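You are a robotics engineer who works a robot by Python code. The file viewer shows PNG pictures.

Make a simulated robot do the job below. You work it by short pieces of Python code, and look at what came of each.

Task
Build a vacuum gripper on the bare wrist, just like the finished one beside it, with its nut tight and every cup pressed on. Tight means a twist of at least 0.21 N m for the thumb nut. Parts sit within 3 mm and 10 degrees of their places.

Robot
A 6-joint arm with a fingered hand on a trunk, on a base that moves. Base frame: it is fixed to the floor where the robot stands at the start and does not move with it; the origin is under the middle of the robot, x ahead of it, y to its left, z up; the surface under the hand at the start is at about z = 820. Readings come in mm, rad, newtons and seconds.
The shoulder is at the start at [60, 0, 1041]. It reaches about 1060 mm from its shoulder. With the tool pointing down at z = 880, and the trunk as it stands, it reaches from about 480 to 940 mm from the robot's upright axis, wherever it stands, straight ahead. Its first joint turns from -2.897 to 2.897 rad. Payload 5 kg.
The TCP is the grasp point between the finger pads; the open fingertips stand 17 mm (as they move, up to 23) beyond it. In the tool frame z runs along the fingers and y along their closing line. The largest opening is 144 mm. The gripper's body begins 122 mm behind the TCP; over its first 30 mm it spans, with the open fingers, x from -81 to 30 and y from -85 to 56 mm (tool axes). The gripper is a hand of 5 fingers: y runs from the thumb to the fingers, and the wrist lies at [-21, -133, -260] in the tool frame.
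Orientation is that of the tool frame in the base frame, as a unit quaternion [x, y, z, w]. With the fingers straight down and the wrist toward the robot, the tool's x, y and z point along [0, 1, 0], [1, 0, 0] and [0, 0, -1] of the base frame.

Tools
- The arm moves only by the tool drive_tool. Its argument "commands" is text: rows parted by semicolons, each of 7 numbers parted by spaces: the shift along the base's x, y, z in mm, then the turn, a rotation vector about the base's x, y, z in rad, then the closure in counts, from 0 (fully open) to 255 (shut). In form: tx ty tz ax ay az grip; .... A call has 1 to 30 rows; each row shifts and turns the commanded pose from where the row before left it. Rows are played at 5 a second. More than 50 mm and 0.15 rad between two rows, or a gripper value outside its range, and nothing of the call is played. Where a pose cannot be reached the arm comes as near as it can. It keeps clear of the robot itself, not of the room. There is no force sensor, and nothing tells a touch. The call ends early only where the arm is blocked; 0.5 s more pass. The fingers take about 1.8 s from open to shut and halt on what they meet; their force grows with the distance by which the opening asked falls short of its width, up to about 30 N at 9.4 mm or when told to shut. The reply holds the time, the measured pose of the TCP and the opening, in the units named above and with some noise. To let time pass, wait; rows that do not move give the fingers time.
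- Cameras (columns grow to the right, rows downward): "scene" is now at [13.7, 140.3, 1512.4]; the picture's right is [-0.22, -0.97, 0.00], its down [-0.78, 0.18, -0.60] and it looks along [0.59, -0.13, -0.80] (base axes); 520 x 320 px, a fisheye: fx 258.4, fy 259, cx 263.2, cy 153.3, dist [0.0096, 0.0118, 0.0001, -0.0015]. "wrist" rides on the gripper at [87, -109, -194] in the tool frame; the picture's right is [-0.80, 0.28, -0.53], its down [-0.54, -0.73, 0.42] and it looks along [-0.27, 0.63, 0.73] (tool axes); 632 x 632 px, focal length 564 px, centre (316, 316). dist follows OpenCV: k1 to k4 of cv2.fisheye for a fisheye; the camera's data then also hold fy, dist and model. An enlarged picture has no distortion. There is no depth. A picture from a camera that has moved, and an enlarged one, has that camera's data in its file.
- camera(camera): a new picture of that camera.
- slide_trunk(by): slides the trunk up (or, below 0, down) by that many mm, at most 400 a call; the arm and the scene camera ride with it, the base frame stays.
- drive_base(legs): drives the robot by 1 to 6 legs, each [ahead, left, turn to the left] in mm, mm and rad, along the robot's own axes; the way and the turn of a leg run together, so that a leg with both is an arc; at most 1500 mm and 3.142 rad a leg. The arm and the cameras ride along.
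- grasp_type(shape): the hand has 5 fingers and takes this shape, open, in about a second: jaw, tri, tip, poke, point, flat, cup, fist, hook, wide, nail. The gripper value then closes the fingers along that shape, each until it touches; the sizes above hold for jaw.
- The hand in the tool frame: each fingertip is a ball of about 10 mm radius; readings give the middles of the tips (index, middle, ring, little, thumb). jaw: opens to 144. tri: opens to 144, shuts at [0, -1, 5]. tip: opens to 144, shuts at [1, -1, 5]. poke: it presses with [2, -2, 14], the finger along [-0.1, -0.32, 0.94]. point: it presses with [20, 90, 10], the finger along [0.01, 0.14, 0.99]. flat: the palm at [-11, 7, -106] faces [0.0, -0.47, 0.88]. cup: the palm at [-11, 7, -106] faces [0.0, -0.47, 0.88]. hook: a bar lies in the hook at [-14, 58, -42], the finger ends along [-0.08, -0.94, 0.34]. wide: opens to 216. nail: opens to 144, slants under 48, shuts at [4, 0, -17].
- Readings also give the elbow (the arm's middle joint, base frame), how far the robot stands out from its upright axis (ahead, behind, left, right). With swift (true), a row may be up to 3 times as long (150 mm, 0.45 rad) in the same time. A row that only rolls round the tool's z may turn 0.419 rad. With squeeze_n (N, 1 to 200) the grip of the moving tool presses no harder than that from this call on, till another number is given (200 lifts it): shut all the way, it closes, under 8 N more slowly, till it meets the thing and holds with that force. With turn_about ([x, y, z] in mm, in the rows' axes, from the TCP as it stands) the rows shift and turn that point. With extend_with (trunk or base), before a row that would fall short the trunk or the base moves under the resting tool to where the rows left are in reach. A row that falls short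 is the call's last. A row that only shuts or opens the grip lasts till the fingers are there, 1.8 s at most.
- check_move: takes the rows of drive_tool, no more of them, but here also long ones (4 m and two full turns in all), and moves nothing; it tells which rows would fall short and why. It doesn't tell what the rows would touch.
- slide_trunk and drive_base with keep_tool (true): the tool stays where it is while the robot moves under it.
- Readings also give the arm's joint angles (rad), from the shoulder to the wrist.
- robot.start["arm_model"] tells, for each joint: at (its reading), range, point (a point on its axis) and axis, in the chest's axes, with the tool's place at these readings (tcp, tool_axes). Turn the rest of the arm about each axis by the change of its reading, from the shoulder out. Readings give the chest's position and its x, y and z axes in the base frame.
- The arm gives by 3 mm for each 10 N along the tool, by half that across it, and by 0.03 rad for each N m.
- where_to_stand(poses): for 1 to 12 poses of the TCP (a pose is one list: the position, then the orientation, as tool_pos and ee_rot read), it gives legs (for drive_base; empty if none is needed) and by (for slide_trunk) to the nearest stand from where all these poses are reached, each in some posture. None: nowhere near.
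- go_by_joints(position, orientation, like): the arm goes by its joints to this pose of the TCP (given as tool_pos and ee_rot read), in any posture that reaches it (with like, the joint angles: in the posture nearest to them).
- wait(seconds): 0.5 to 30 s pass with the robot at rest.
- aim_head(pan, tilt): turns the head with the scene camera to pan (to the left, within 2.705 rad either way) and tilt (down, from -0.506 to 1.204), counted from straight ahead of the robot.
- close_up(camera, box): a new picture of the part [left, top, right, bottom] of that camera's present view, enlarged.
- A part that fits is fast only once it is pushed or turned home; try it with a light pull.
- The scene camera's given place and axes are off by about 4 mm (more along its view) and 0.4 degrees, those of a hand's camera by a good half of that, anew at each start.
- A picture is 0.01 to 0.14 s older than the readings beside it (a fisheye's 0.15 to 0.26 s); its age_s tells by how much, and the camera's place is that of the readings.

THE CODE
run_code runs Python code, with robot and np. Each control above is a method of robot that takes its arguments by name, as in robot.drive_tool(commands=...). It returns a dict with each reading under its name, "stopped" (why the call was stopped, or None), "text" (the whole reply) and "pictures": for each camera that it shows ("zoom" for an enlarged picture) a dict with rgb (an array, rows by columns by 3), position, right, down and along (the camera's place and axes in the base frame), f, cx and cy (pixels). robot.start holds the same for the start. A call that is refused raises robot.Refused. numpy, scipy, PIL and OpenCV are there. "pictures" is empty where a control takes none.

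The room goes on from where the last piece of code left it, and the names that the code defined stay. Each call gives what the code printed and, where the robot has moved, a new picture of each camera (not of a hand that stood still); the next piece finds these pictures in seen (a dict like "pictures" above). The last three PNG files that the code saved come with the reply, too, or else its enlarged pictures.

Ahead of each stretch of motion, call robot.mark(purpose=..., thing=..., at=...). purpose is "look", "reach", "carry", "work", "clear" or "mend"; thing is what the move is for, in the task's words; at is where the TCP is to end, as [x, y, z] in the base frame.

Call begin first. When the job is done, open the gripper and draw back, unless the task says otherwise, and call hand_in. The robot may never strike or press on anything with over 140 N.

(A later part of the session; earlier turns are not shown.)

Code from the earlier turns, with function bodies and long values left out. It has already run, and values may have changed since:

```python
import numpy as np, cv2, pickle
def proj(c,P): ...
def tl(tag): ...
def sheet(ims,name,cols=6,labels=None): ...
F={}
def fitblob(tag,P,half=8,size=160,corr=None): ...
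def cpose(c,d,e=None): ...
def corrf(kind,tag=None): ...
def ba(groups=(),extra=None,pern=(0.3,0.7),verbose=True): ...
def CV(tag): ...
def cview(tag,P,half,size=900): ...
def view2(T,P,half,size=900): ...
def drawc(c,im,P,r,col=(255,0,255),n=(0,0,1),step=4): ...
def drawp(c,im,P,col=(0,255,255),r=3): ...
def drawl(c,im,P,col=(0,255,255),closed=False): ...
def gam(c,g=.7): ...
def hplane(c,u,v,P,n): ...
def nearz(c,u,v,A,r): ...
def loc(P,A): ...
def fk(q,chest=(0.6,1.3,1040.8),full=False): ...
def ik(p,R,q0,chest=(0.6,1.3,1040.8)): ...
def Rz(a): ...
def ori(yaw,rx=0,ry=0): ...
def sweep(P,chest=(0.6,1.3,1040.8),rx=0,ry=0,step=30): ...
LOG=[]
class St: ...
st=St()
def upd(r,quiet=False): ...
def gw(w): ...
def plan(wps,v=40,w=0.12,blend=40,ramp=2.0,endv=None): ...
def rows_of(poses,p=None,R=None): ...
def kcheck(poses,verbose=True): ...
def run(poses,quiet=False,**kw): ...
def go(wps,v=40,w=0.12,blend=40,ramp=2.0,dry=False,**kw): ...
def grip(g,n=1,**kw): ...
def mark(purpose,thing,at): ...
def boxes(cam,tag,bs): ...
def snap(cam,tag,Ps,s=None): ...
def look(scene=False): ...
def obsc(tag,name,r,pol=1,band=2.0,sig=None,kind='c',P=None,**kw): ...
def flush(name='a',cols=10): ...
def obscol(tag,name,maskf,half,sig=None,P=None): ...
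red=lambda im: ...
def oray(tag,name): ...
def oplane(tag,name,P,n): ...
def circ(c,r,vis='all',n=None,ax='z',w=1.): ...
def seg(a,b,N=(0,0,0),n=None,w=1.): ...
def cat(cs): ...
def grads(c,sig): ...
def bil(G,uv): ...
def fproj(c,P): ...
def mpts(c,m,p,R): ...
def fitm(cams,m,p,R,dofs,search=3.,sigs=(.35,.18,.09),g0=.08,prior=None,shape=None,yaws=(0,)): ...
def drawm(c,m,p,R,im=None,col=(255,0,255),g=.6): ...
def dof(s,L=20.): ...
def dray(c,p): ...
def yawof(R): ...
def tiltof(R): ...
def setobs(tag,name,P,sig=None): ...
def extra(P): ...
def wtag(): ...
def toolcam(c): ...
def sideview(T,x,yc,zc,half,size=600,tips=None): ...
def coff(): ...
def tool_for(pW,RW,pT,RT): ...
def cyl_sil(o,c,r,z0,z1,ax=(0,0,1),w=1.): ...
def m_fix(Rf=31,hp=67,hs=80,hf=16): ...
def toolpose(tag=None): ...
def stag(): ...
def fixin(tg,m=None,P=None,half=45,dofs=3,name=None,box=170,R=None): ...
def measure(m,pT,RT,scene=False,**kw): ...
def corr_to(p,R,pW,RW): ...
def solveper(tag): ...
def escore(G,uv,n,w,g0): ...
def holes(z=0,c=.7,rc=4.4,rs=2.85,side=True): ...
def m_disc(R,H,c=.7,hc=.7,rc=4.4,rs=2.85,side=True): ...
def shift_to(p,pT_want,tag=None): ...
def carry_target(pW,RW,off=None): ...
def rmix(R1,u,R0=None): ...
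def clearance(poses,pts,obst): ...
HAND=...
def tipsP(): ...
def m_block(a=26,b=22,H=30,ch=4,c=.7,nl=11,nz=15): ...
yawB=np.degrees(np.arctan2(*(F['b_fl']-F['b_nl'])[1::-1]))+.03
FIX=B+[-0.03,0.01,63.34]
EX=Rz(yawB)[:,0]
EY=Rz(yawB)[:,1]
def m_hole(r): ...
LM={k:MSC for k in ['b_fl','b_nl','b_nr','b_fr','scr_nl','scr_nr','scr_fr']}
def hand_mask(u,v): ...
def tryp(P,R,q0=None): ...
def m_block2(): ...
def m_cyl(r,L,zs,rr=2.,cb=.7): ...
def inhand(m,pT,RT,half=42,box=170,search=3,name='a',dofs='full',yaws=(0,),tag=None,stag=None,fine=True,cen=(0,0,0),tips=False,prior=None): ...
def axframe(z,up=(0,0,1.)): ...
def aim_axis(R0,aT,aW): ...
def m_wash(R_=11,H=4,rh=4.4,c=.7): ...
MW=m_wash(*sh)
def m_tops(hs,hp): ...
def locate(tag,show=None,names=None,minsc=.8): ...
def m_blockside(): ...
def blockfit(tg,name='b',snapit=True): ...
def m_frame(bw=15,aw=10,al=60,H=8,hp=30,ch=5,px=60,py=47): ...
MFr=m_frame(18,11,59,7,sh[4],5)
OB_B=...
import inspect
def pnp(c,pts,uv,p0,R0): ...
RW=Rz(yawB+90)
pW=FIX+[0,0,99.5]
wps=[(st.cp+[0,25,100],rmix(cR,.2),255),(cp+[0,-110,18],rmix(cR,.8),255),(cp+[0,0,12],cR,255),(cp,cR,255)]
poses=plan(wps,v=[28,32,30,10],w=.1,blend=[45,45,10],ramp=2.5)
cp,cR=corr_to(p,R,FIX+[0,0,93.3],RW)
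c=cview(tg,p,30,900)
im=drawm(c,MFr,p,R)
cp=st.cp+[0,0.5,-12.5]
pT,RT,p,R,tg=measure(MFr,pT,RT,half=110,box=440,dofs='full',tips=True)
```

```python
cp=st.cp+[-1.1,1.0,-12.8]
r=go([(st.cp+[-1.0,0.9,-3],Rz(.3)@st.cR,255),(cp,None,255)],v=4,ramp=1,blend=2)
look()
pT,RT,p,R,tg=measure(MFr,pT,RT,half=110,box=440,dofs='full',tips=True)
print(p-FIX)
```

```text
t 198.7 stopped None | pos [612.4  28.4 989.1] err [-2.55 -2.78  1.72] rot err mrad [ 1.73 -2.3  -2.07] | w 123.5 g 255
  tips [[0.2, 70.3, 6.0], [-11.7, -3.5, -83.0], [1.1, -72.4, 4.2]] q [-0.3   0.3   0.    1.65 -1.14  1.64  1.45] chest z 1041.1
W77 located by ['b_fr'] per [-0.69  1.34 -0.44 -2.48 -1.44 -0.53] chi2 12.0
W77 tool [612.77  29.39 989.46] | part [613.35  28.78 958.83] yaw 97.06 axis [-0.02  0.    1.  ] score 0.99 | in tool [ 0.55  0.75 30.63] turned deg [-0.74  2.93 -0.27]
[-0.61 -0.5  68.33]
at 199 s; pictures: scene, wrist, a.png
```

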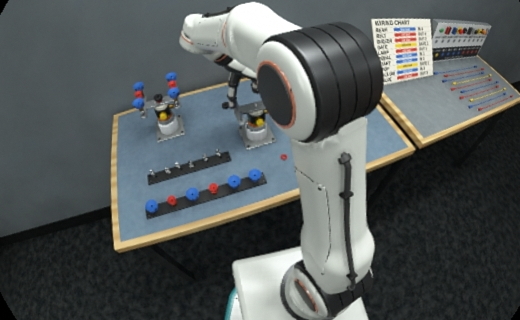

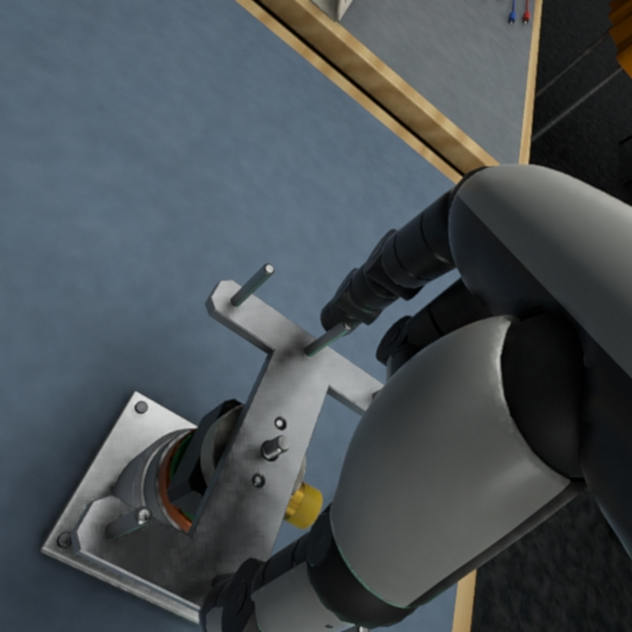

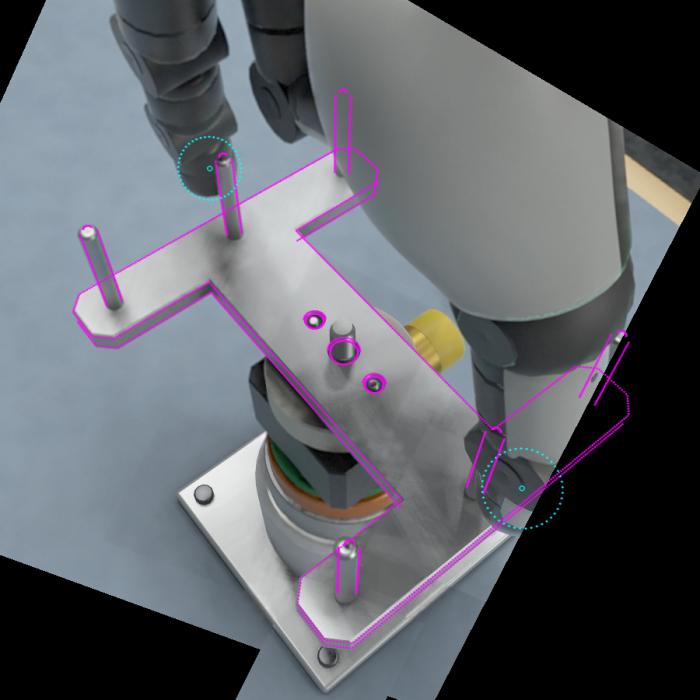

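```python
ZF=FIX[2]+68.2
POSTS={(i,j):FIX+47*i*EX+60*j*EY+[0,0,68.2+37] for i in(-1,0,1) for j in(-1,1)}
OB_F=[(*P_[:2],2.5,P_[2]) for P_ in POSTS.values()]
OB_F+=[(*(FIX+a*EX+60*j*EY)[:2],12,ZF) for a in np.linspace(-48,48,9) for j in(-1,1)]+[(*(FIX+a*EY)[:2],19,ZF) for a in np.linspace(-45,45,7)]
OB_B2=OB_B+OB_F
PWs=F['washt'].copy()
for psi in(-82,-70,-60,-50,-40,-30,-20,7):
    print(psi,clearance([(PWs+[0,0,-8],ori(psi),200)],HAND,OB_B2))
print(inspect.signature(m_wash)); print(MW if not callable(MW) else 'callable', list(LM.keys()))
for L in LOG:
    if 15<L['grip_width']<38 and L['g']<250 and np.array(L['fingertips'])[0,2]<-10: print(L['t'],L['grip_width'],L['g'],np.array(L['fingertips'])[[0,4]].tolist())
```

```text
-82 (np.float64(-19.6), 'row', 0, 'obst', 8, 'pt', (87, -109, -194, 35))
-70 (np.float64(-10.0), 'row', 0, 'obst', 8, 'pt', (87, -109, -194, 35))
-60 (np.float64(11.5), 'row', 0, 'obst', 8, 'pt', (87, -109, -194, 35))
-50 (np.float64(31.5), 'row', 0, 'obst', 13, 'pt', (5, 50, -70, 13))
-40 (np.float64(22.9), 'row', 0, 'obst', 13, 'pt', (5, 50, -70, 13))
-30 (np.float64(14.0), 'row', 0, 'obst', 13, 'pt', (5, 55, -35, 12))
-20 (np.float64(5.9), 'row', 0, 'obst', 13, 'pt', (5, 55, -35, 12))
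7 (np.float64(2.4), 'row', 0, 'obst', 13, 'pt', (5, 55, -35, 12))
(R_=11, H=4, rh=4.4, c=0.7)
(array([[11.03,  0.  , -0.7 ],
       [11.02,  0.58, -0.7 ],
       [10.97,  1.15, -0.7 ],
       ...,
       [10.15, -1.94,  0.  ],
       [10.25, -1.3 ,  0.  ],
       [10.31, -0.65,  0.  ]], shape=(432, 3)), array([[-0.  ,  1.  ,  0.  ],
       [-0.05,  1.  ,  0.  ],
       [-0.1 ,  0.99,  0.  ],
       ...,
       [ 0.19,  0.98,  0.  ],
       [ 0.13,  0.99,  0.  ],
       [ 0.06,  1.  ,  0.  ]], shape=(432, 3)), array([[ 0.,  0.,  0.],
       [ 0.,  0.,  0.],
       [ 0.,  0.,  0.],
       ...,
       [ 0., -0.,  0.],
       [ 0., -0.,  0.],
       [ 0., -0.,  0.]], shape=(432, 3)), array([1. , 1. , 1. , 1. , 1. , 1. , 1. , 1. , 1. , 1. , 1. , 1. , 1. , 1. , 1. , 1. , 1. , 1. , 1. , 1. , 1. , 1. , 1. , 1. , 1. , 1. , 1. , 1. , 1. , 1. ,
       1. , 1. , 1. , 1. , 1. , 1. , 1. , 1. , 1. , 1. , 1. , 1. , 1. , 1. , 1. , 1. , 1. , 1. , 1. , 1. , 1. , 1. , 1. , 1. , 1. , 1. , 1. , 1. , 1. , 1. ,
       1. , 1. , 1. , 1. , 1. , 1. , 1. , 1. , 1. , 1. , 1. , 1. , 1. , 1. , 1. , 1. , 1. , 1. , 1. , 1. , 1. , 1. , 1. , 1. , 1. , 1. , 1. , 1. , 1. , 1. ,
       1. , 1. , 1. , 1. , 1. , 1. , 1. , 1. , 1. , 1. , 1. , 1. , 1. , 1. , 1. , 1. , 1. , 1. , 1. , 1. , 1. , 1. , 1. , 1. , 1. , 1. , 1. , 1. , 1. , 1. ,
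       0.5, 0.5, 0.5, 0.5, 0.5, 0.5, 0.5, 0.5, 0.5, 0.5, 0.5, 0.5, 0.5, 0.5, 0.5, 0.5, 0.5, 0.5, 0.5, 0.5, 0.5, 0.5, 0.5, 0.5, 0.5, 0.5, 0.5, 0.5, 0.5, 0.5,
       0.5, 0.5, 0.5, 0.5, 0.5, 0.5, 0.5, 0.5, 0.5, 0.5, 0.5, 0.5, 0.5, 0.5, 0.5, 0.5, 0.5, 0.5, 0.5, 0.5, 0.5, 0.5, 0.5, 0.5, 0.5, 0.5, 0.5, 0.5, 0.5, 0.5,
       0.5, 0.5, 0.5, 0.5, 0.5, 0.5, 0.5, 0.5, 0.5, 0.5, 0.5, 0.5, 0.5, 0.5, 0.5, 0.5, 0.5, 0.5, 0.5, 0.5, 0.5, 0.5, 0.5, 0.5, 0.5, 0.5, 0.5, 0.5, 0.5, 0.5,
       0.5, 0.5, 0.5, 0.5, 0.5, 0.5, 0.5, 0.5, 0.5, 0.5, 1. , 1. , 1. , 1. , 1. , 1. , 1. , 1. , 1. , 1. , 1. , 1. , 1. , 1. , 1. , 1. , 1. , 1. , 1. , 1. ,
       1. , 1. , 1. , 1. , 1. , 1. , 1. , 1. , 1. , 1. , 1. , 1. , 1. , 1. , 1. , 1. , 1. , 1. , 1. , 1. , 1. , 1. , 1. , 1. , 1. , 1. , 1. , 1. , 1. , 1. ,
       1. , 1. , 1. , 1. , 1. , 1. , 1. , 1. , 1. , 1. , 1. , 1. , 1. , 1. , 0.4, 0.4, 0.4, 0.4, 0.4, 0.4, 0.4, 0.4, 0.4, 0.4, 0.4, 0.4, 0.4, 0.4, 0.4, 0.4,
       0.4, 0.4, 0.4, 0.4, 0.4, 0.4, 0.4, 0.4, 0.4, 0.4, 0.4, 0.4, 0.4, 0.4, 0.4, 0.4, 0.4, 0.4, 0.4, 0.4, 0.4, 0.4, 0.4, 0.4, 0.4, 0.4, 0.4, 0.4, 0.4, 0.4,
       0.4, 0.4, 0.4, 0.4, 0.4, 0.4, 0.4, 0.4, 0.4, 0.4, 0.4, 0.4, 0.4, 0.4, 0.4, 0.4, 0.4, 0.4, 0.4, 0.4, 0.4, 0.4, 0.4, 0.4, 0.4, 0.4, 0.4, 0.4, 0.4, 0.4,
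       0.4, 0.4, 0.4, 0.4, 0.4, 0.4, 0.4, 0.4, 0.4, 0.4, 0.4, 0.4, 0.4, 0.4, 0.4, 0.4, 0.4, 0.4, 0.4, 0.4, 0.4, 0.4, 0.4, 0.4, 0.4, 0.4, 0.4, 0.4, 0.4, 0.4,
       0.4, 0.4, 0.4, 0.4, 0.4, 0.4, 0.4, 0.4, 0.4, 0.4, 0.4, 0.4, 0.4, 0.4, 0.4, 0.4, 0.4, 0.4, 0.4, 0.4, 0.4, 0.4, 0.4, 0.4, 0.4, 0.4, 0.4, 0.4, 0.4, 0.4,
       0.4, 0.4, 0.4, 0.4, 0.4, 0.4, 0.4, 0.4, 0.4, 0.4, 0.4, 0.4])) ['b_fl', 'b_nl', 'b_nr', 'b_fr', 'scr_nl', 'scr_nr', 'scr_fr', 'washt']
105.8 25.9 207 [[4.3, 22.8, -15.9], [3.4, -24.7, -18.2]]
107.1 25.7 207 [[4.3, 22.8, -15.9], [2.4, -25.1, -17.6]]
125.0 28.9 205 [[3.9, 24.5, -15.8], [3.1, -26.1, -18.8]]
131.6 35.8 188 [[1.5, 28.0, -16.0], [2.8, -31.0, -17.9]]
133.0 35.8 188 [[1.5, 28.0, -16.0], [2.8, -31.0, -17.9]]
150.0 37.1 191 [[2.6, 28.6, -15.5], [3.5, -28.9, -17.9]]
at 199 s; pictures: none, as the robot has not moved
```

```python
def tipsw(g):
    w=144*(1-g/255); zt=np.interp(w,[50,68],[-16,4]); return [(2,w/2+10,zt,14),(2,-w/2-10,zt,14)]
def clr(poses,obst,extra=[],hand=None):
    out=[clearance([ps],tipsw(ps[2])+(hand or HAND)+extra,obst) for ps in poses]; k=int(np.argmin([o[0] for o in out])); print('clear',[float(o[0]) for o in out],'| worst',k,out[k][3:]); 
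mark('clear','frame',st.cp+[0,0,35])
r=grip(0,1,squeeze_n=200)
print(st.w)
if st.w<133: r=grip(0,2)
Rw=ori(-45); hov=PWs-Rw@np.array([3,-0.6,14])+[1.5,1.5,-1.5]
wps=[(st.cp+[0,0,42],None,0),(np.r_[hov[:2]+[25,15],1030],ori(-52),130),(np.r_[hov[:2],960],Rw,207),(hov,Rw,207)]
poses=plan(wps,v=[20,35,35,35],w=.12,blend=[18,35,30],ramp=2)
clr(poses,OB_B2); kcheck(poses)
```

```text
t 203.9 stopped None | pos [611.7  28.5 988.9] err [-3.25 -2.68  1.52] rot err mrad [ 1.61 -0.3  -2.07] | w 136.1 g 0
  tips [[0.0, 80.0, 4.0], [-12.3, -5.8, -66.6], [-0.1, -82.9, 2.3]] q [-0.3   0.3   0.    1.65 -1.14  1.64  1.45] chest z 1041.1
136.1
clear [3.9, 5.2, 16.2, 21.7, 16.2, 22.2, 21.6, 22.9, 32.7, 36.1, 30.7, 28.9, 28.0, 28.0, 28.0] | worst 0 ('obst', 9, 'pt', (2, 82.0, np.float64(4.0), 14))
rows 15 min joint margin 0.11 max dq 0.16 unreached 0 end q [-0.13  0.01  0.    2.46 -1.32  0.63  1.74]
at 204 s; pictures: scene, wrist
```

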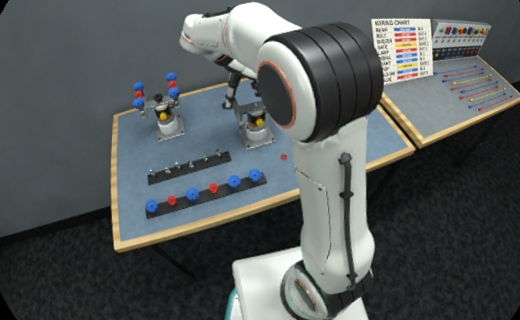

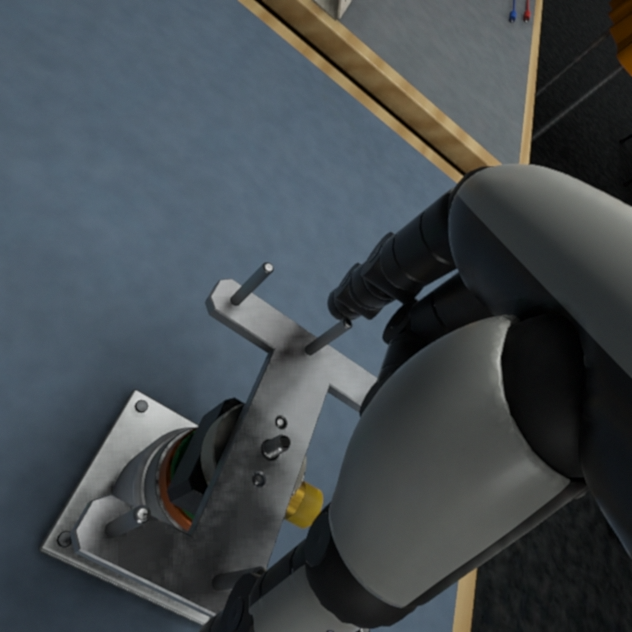

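```python
look()
pTf,RTf,pFr,RFr,tgFr=measure(MFr,pT,RT,half=110,box=440,dofs='full',tips=True,show='b')
print(pFr-FIX)
ps2=poses+[(hov+[0,0,-24],Rw,207)]
print(robot.check_move(commands='; '.join(rows_of(ps2)[0]))['text'])
```

```text
W78 located by ['b_fr'] per [-0.6   0.73 -0.31 -1.37 -1.23 -0.23] chi2 4.9
W78 tool [612.69  29.86 989.06] | part [613.12  28.02 957.65] yaw 97.03 axis [-0.01  0.01  1.  ] score 1.00 | in tool [ 0.3   1.97 31.4 ] turned deg [-0.25 -0.83  0.03]
[-0.84 -1.26 67.16]
every row is in reach
fingertips at the last pose, as now bent (base frame): [[550.0, -98.0, 810.0], [481.0, -47.0, 881.0], [461.0, -60.0, 893.0], [449.0, -69.0, 902.0], [435.0, 17.0, 812.0]]
at 209 s; pictures: scene, wrist, b.png, a.png
```

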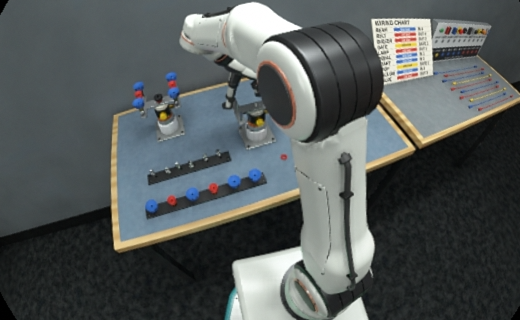

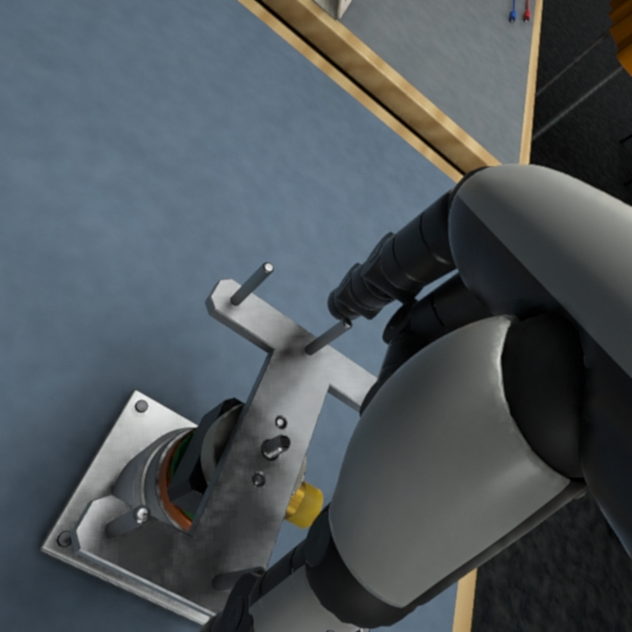

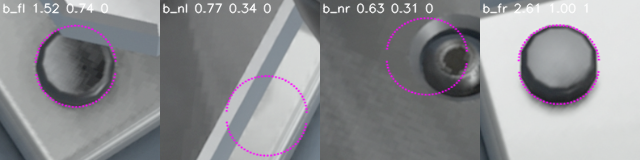

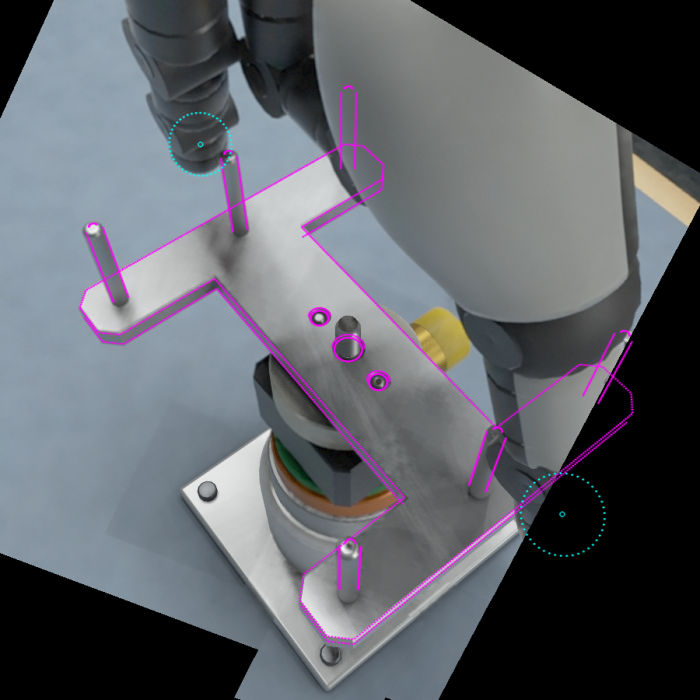

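```python
mark('reach','red washer',PWs+[0,0,-8])
r=run(poses)
LM_washt=LM.pop('washt')
look()
tp,tR=toolpose()
pT,RT,p,R,tg=measure(MW,tR.T@(PWs-tp),tR.T,half=40,box=190,dofs='lat',tips=True,show='b')
print(st.tips)
```

```text
t 213.4 stopped None | pos [493.1 -42.6 839.6] err [-2.14 -3.18  2.58] rot err mrad [-0.76  1.84  3.11] | w 26.1 g 207
  tips [[4.0, 23.6, -16.7], [-12.0, -5.9, -65.9], [3.2, -24.7, -17.2]] q [-0.11 -0.    0.    2.47 -1.31  0.62  1.72] chest z 1040.2
W79 located by ['b_nr'] per [-1.29  0.52 -0.25 -0.6  -1.6  -0.22] chi2 7.4
W79 tool [494.19 -43.03 837.45] | part [495.9  -38.5  824.69] yaw 0.03 axis [ 0. -0.  1.] score 1.10 | in tool [ 4.44 -1.92 12.76] turned deg [-0. -0.  0.]
[[  4.   23.6 -16.7]
 [-12.   -5.9 -65.9]
 [-35.9 -10.3 -78.5]
 [-51.7 -12.7 -87.6]
 [  3.2 -24.7 -17.2]]
at 213 s; pictures: scene, wrist, b.png, a.png
```

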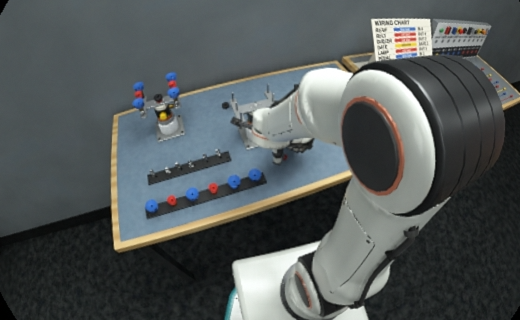

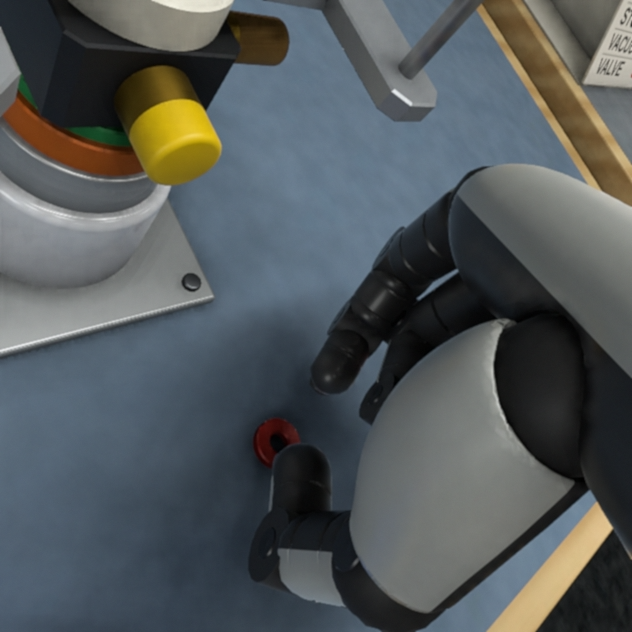

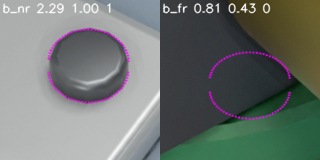

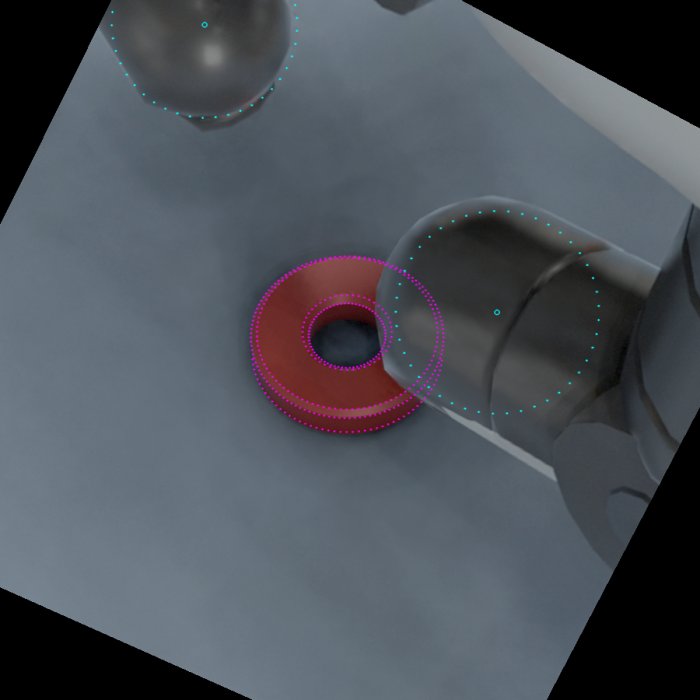

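```python
tp,tR=toolpose(tg)
Pi=tp+tR@np.array([3,18,-8]); c=cview(tg,Pi,20,900); 
snap('wrist',tg,[Pi]); c=cview(tg,Pi,20,900)
im=gam(c['rgb'].copy(),0.6) if 'gam' in globals() else c['rgb'].copy()
im=np.ascontiguousarray(im)
for x in range(-4,11,2):
    for y in(15,17,19):
        u,v=proj(c,tp+tR@np.array([x,y,-4.5]))[0]; cv2.circle(im,(int(u),int(v)),2,(0,255,255) if x!=4 else (255,255,0),-1)
    cv2.putText(im,str(x),(int(u),int(v)-6),0,.5,(255,255,0),1)
sheet([im],'a')
```

```text
at 213 s; pictures: a.png
```

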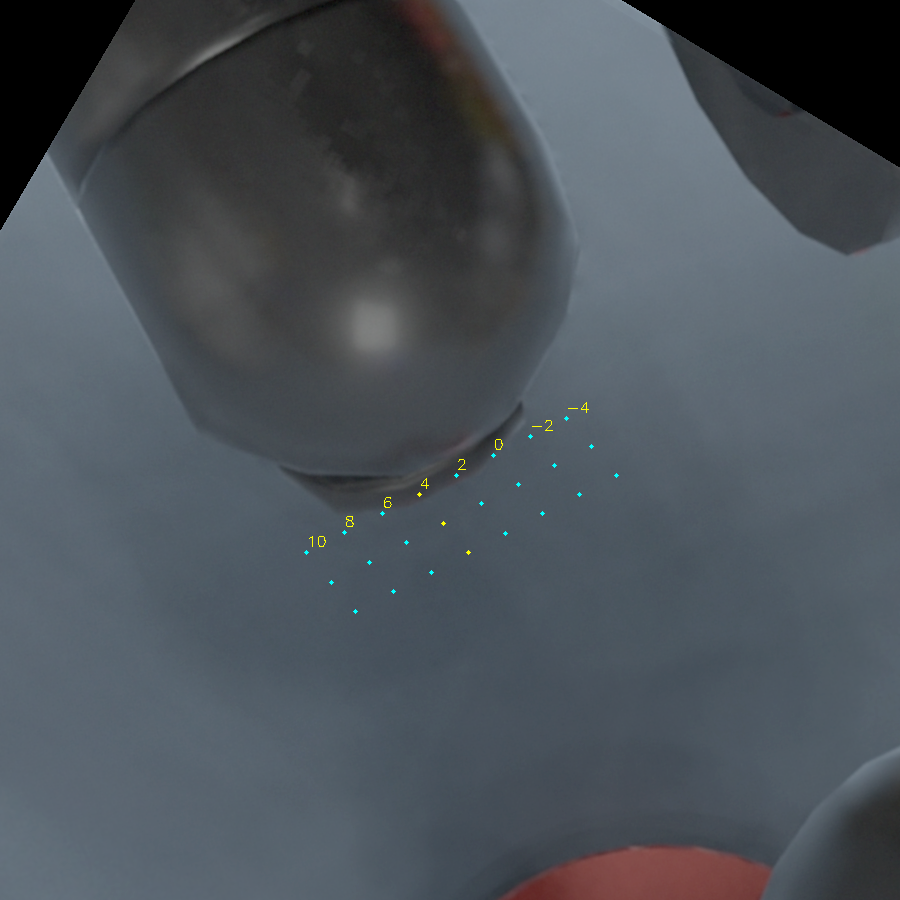

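```python
cp=shift_to(p,[3.5,-0.6,-8.4],tg); print(cp-st.cp)
r=go([(cp,st.cR,207)],v=8)
look()
tp,tR=toolpose()
pT,RT,p,R,tg=measure(MW,tR.T@(p-tp),tR.T,half=40,box=190,dofs='lat',tips=True)
print(st.tips)
```

```text
[ -0.36   1.63 -21.16]
t 214.8 stopped None | pos [494.  -41.2 817.9] err [-0.88 -3.41  2.04] rot err mrad [ 0.   -0.    3.11] | w 26.1 g 207
  tips [[4.0, 23.6, -16.7], [-12.0, -5.9, -65.9], [3.2, -24.7, -17.2]] q [-0.12  0.05  0.    2.48 -1.41  0.6   1.85] chest z 1040.3
W80 located by ['b_nr'] per [-0.43  0.22 -0.06 -0.24 -0.5  -0.09] chi2 0.9
W80 tool [494.17 -39.95 816.98] | part [495.71 -38.37 824.58] yaw 0.01 axis [ 0. -0.  1.] score 1.24 | in tool [ 2.2  -0.03 -7.6 ] turned deg [-0.  0. -0.]
[[  4.   23.6 -16.7]
 [-12.   -5.9 -65.9]
 [-35.9 -10.3 -78.5]
 [-51.7 -12.7 -87.6]
 [  3.2 -24.7 -17.2]]
at 215 s; pictures: scene, wrist, a.png
```

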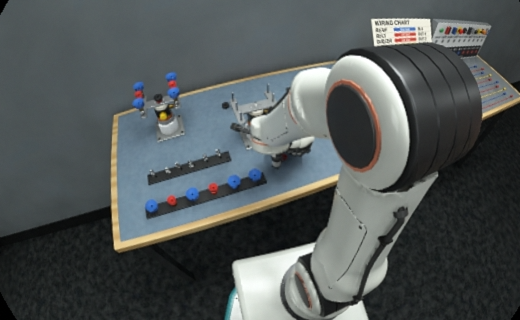

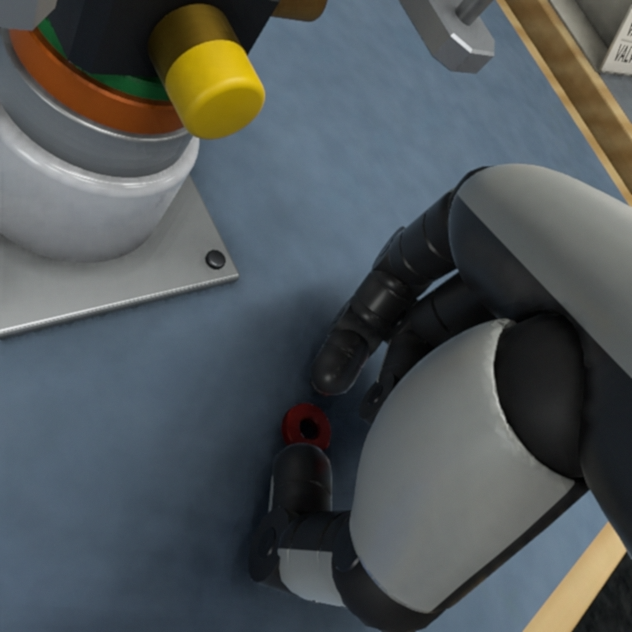

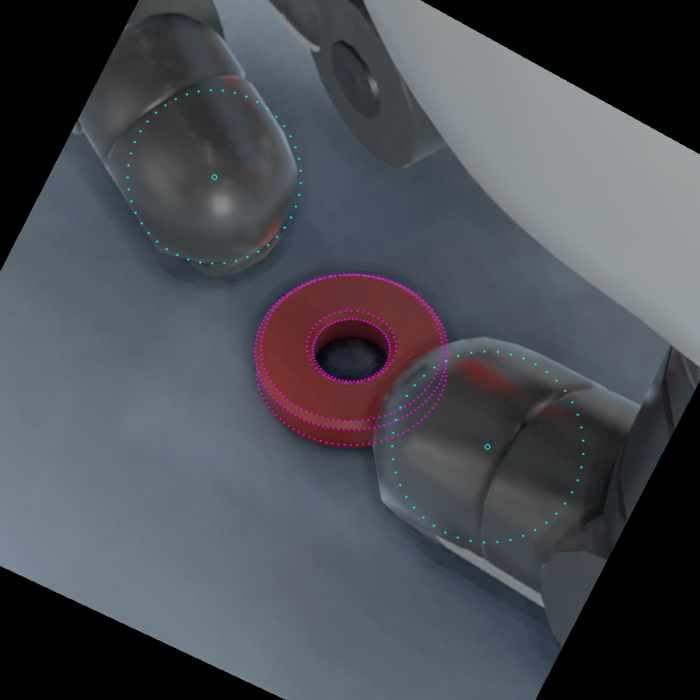

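```python
cp=shift_to(p,[3.4,-0.4,-8.9],tg); print(cp-st.cp)
r=run([(cp,st.cR,207),(cp,st.cR,207),(cp,st.cR,255)],squeeze_n=5)
print(st.tips[[0,4]],st.w)
look()
tp,tR=toolpose()
pT,RT,p,R,tg=measure(MW,tR.T@(p-tp),tR.T,half=40,box=190,dofs='latt',tips=True)
```

```text
[-0.58 -1.11 -1.3 ]
t 216.5 stopped None | pos [493.4 -41.6 816.4] err [-0.9  -2.7   1.84] rot err mrad [ 0.   -0.    3.11] | w 13.3 g 255
  tips [[3.8, 18.1, -16.3], [-12.1, -5.7, -74.6], [3.1, -18.8, -18.7]] q [-0.11  0.06  0.    2.48 -1.42  0.59  1.86] chest z 1040.3
[[  3.8  18.1 -16.3]
 [  3.1 -18.8 -18.7]] 13.3
W81 located by ['b_nr'] per [-1.16  0.56 -0.15 -0.61 -1.32 -0.25] chi2 6.0
W81 tool [493.78 -41.14 815.54] | part [495.8  -38.59 824.76] yaw 0.04 axis [ 0.03 -0.01  1.  ] score 0.99 | in tool [ 3.22 -0.38 -9.23] turned deg [ 1.7  -0.64 -0.  ]
at 217 s; pictures: scene, wrist, a.png
```

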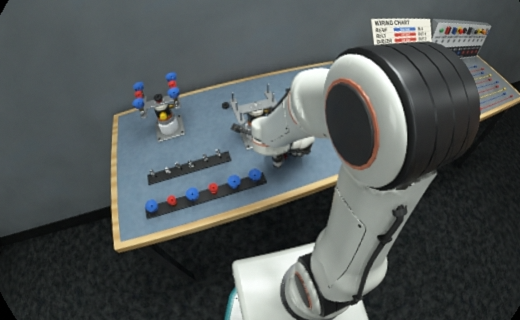

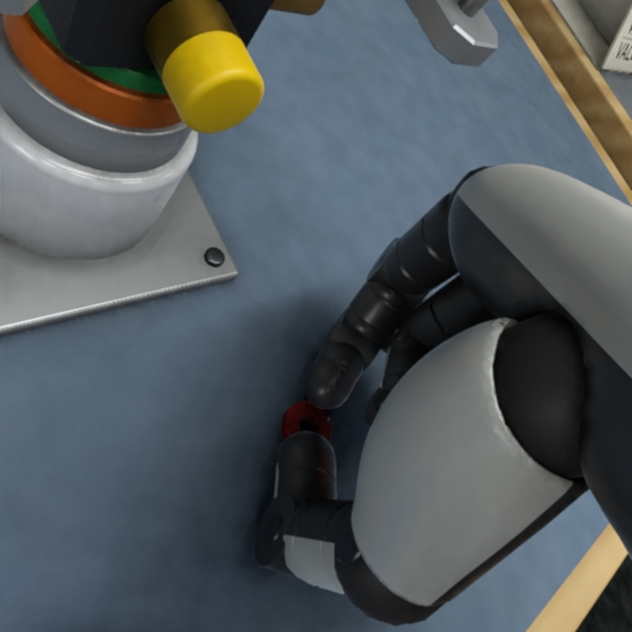

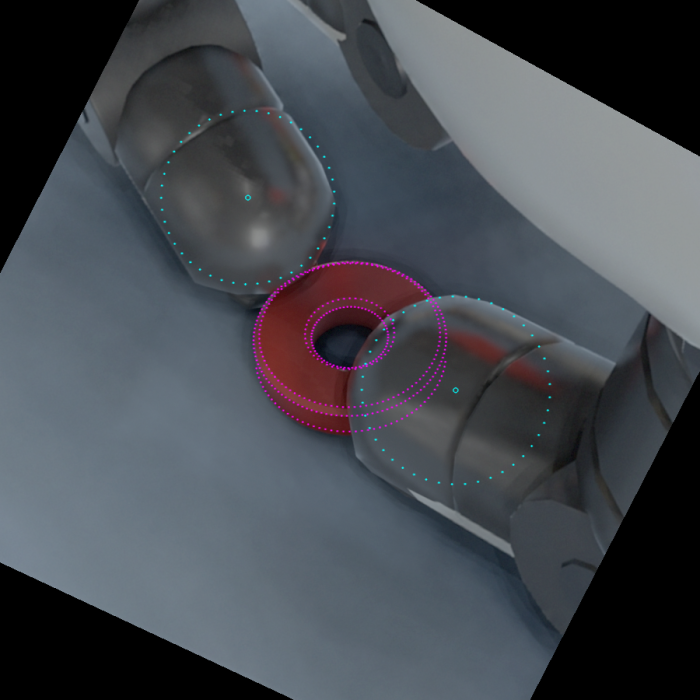

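```python
mark('carry','red washer',FIX+[0,0,64])
r=go([(st.cp+[0,0,24],None,255)],v=8)
look()
pT,RT,p,R,tg=measure(MW,pT,RT,half=30,box=190,dofs='round',tips=True)
print(st.tips[[0,4]],st.w)
```

```text
t 217.8 stopped None | pos [494.7 -41.5 841.1] err [ 0.4  -2.6   2.54] rot err mrad [ 0.   -0.    3.11] | w 13.2 g 255
  tips [[3.9, 16.9, -14.8], [-12.0, -5.4, -80.5], [3.9, -18.8, -18.0]] q [-0.12 -0.01  0.    2.47 -1.31  0.63  1.71] chest z 1040.3
W82 located by ['b_nr'] per [ 0.35  0.45  0.1  -0.55  0.45 -0.09] chi2 1.3
W82 tool [493.92 -40.27 840.22] | part [497.25 -43.02 841.73] yaw -0.01 axis [0.08 0.04 1.  ] score 1.05 | in tool [ 0.39  4.3  -1.51] turned deg [-0.03 -4.34 -0.12]
[[  3.9  16.9 -14.8]
 [  3.9 -18.8 -18. ]] 13.2
at 218 s; pictures: scene, wrist, a.png
```

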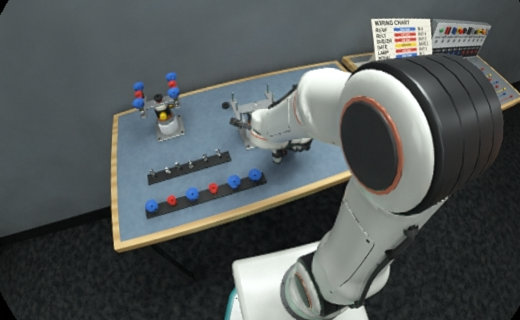

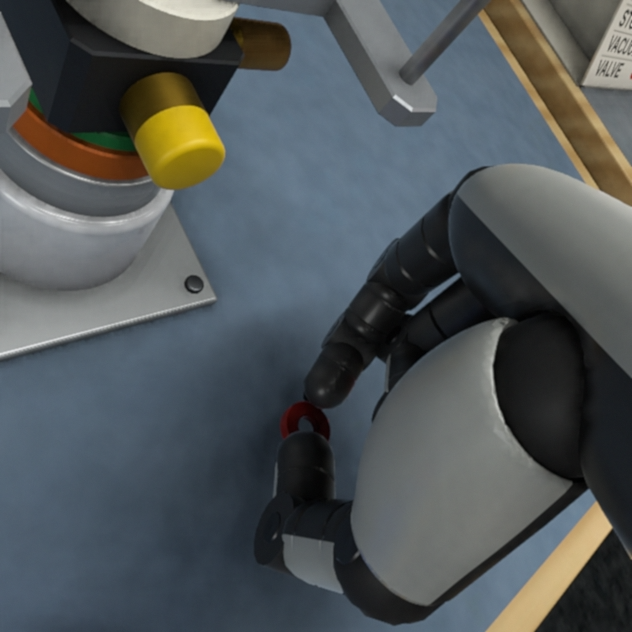

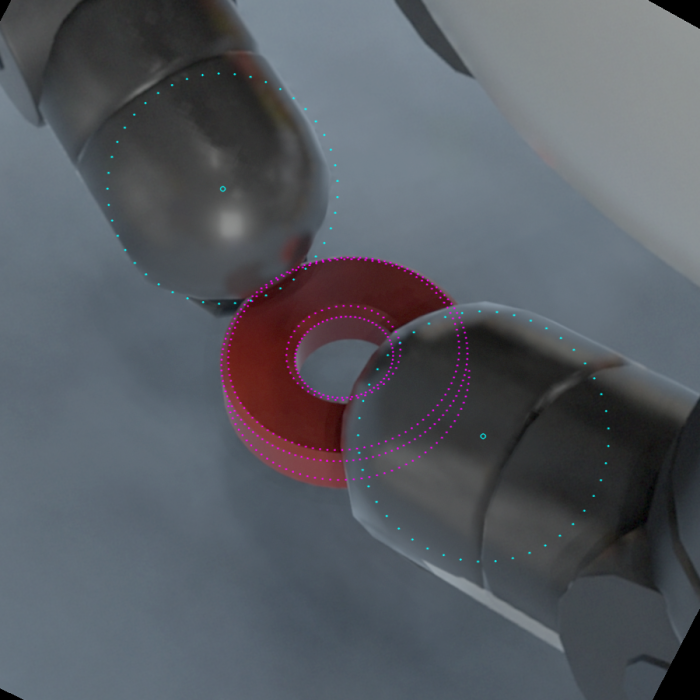

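```python
MW5=m_wash(11.03,4.8,4.5,.7)
for t_,P_ in(('W80',np.array([495.7,-38.4,824.7])),):
    tp_,tR_=toolpose(t_); inhand(MW5,tR_.T@(P_-tp_),tR_.T,half=22,tag=t_,dofs='latt',name='b')
tp,tR=toolpose(tg)
pT,RT,p,R,_=inhand(MW5,np.array([3.4,-.5,-9.]),tR.T,half=22,tag=tg,dofs='latt',tips=True)
```

```text
W80 tool [494.17 -39.95 816.98] | part [495.7  -38.33 824.65] yaw -0.00 axis [-0. -0.  1.] score 1.30 | in tool [ 2.22 -0.07 -7.66] turned deg [-0.08  0.29 -0.  ]
W82 tool [493.92 -40.27 840.22] | part [496.12 -37.51 849.25] yaw 0.00 axis [ 0.03 -0.    1.  ] score 1.11 | in tool [ 3.49 -0.38 -9.03] turned deg [ 1.39 -0.98 -0.  ]
at 218 s; pictures: b.png, a.png
```

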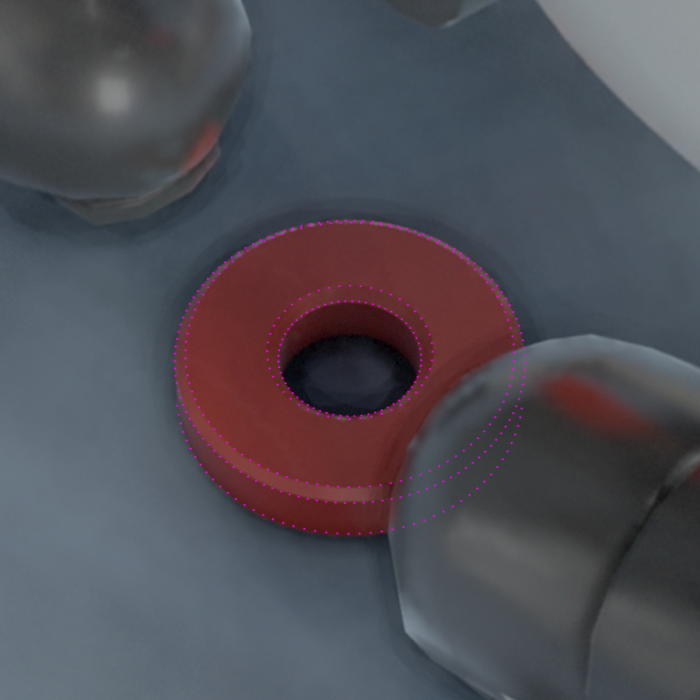

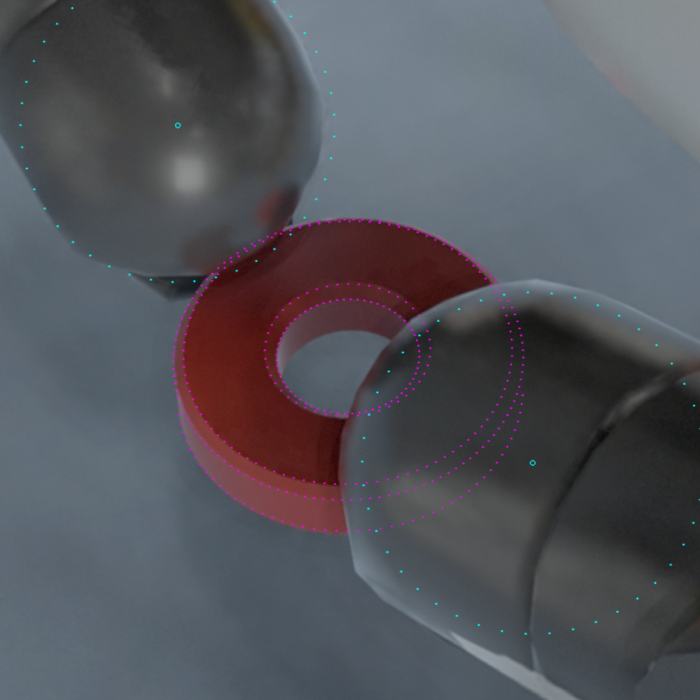

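```python
Rt=ori(0); pW=FIX+[0,0,83.2+4.8+7]
cp=pW-Rt@pT+[1.5,2,-1.5]
for psi in(-20,-10,0,7): print(psi,clearance([(FIX+[0,0,73-9],ori(psi),207)],HAND+tipsw(207),OB_F[:6]))
wps=[(st.cp+[0,0,150],ori(-42),255),(cp+[-45,-25,42],ori(-15),255),(cp+[0,0,25],Rt,255),(cp,Rt,255)]
poses=plan(wps,v=[35,35,25,12],w=.12,blend=[40,25,15],ramp=2)
clr([(a,b,207) for a,b,g in poses],OB_B2); kcheck(poses)
```

```text
-20 (np.float64(11.5), 'row', 0, 'obst', 2, 'pt', (-36, 38, -55, 11))
-10 (np.float64(14.7), 'row', 0, 'obst', 2, 'pt', (-58, 30, -65, 11))
0 (np.float64(13.6), 'row', 0, 'obst', 2, 'pt', (-55, 0, -65, 11))
7 (np.float64(12.9), 'row', 0, 'obst', 2, 'pt', (-55, 0, -65, 11))
clear [28.2, 27.8, 27.9, 30.2, 34.9, 31.3, 20.5, 17.0, 28.0, 35.4, 35.2, 30.1, 19.5, 12.6, 10.5] | worst 14 ('obst', 2, 'pt', (2, -23.55294117647059, np.float64(-16.0), 14))
rows 15 min joint margin 0.11 max dq 0.21 unreached 0 end q [-0.02  0.01  0.    2.05 -0.15  0.5  -0.09]
at 218 s; pictures: none, as the robot has not moved
```

```python
r=run(poses)
look()
pT,RT,p,R,tg=measure(MW5,pT,RT,half=26,box=190,dofs='latt',tips=True,show='b',scene=False)
print(p-FIX)
c=cview(tg,p+[0,0,-10],40,900); im=drawm(c,MW5,p,R); drawc(c,im,FIX+[0,0,83.2],3.3,(0,255,255)); im=drawm(dict(c,rgb=im),MFr,FIX+[0,0,68],Rz(yawB+90)); sheet([im],'c')
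```

```text
t 221.3 stopped None | pos [615.8  26.9 976.7] err [-0.04 -0.89  1.74] rot err mrad [ 2.83 -0.   -0.  ] | w 13.2 g 255
  tips [[3.9, 16.9, -14.8], [-12.0, -5.4, -80.5], [3.9, -18.8, -18.0]] q [-0.01  0.    0.    2.05 -0.14  0.51 -0.11] chest z 1040.3
W83 located by ['b_nl', 'b_nr'] per [-1.12  0.74 -0.8  -1.62 -2.05  0.35] chi2 11.0
W83 tool [616.    26.68 976.89] | part [615.62  30.29 985.86] yaw 44.76 axis [0.03 0.04 1.  ] score 1.13 | in tool [ 3.63 -0.38 -8.97] turned deg [ 0.33 -1.5  -0.03]
[ 1.66  1.01 95.37]
at 221 s; pictures: scene, wrist, b.png, a.png, c.png
```

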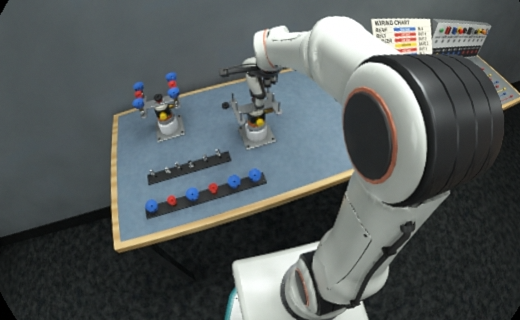

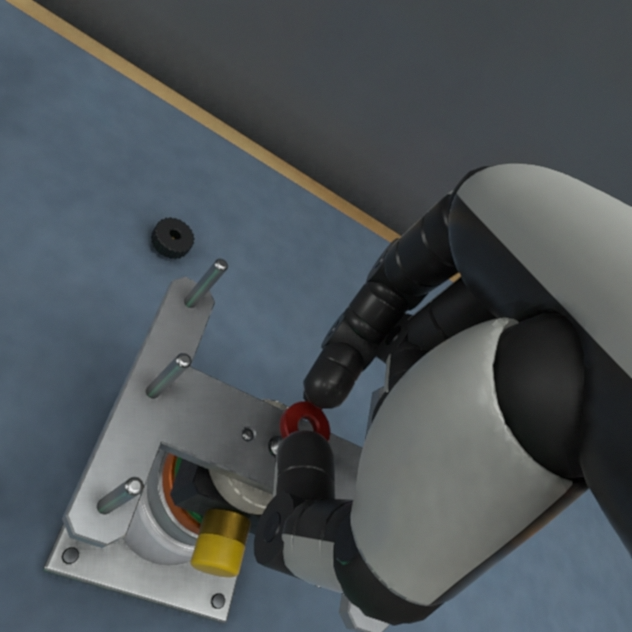

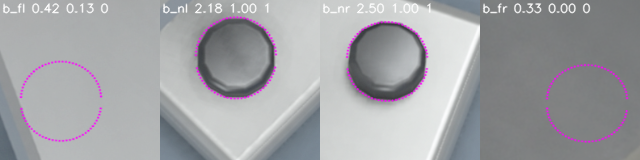

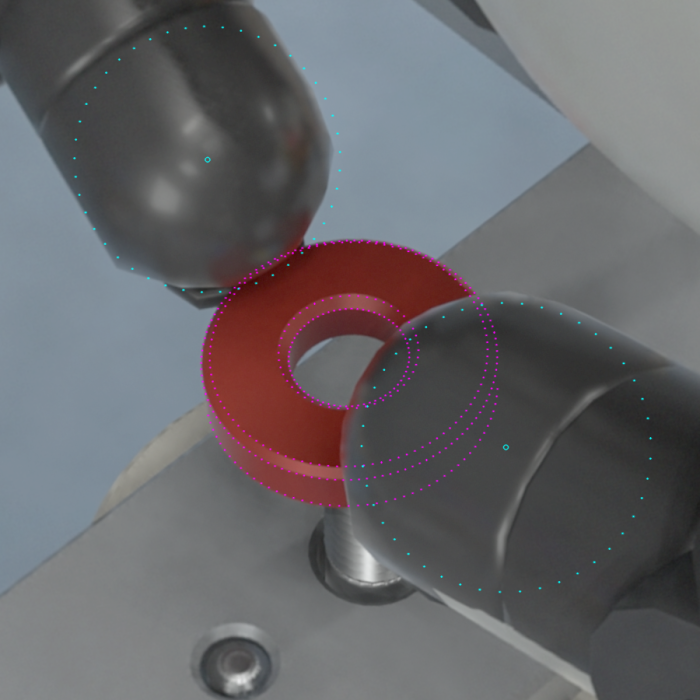

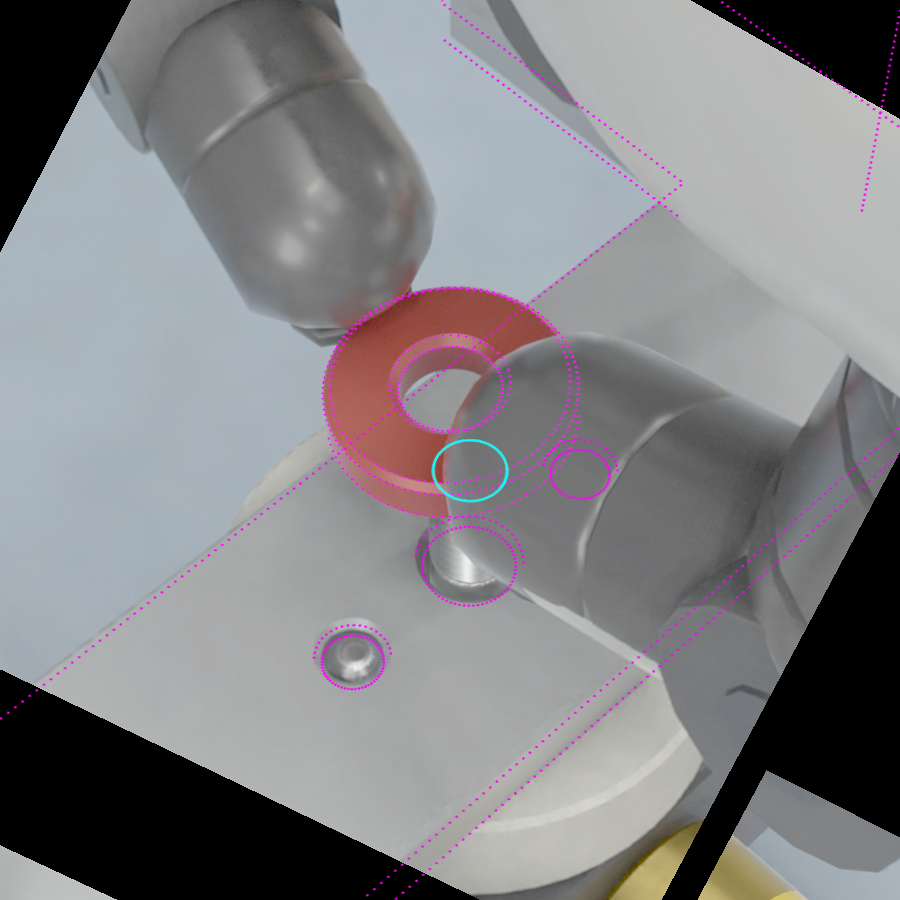

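```python
tagN3=tg; snap('wrist',tg,[F['lnut']]); cN=cview(tg,F['lnut']+[0,0,-8],26,700); sheet([cN['rgb']],'c')
cp=st.cp+(FIX+[0,0,89.6]-p); print(cp-st.cp)
r=go([(cp,st.cR,255)],v=4,ramp=1)
look()
pT,RT,p,R,tg=measure(MW5,pT,RT,half=26,box=190,dofs='latt',tips=True,scene=False)
print(p-FIX)
c=cview(tg,p+[0,0,-10],40,900); im=drawm(c,MW5,p,R); drawc(c,im,FIX+[0,0,83.2],3.3,(0,255,255)); im=drawm(dict(c,rgb=im),MFr,FIX+[0,0,68],Rz(yawB+90)); sheet([im],'b')
```

```text
[-1.66 -1.01 -5.77]
t 222.3 stopped None | pos [613.   23.9 971.6] err [-1.18 -2.88  2.41] rot err mrad [ 2.83 -0.   -0.  ] | w 12.6 g 255
  tips [[3.9, 16.5, -16.1], [-11.5, -4.2, -81.3], [1.8, -18.5, -15.8]] q [-0.01  0.    0.    2.07 -0.13  0.49 -0.12] chest z 1040.3
W84 located by ['b_nl', 'b_nr'] per [-0.32  0.2  -0.16 -0.53 -0.48  0.38] chi2 0.9
W84 tool [613.85  24.48 970.75] | part [613.06  27.7  979.64] yaw 44.80 axis [-0.    0.04  1.  ] score 1.10 | in tool [ 3.26 -0.8  -8.89] turned deg [-1.99 -0.12 -0.09]
[-0.91 -1.58 89.15]
at 222 s; pictures: scene, wrist, c.png, a.png, b.png
```

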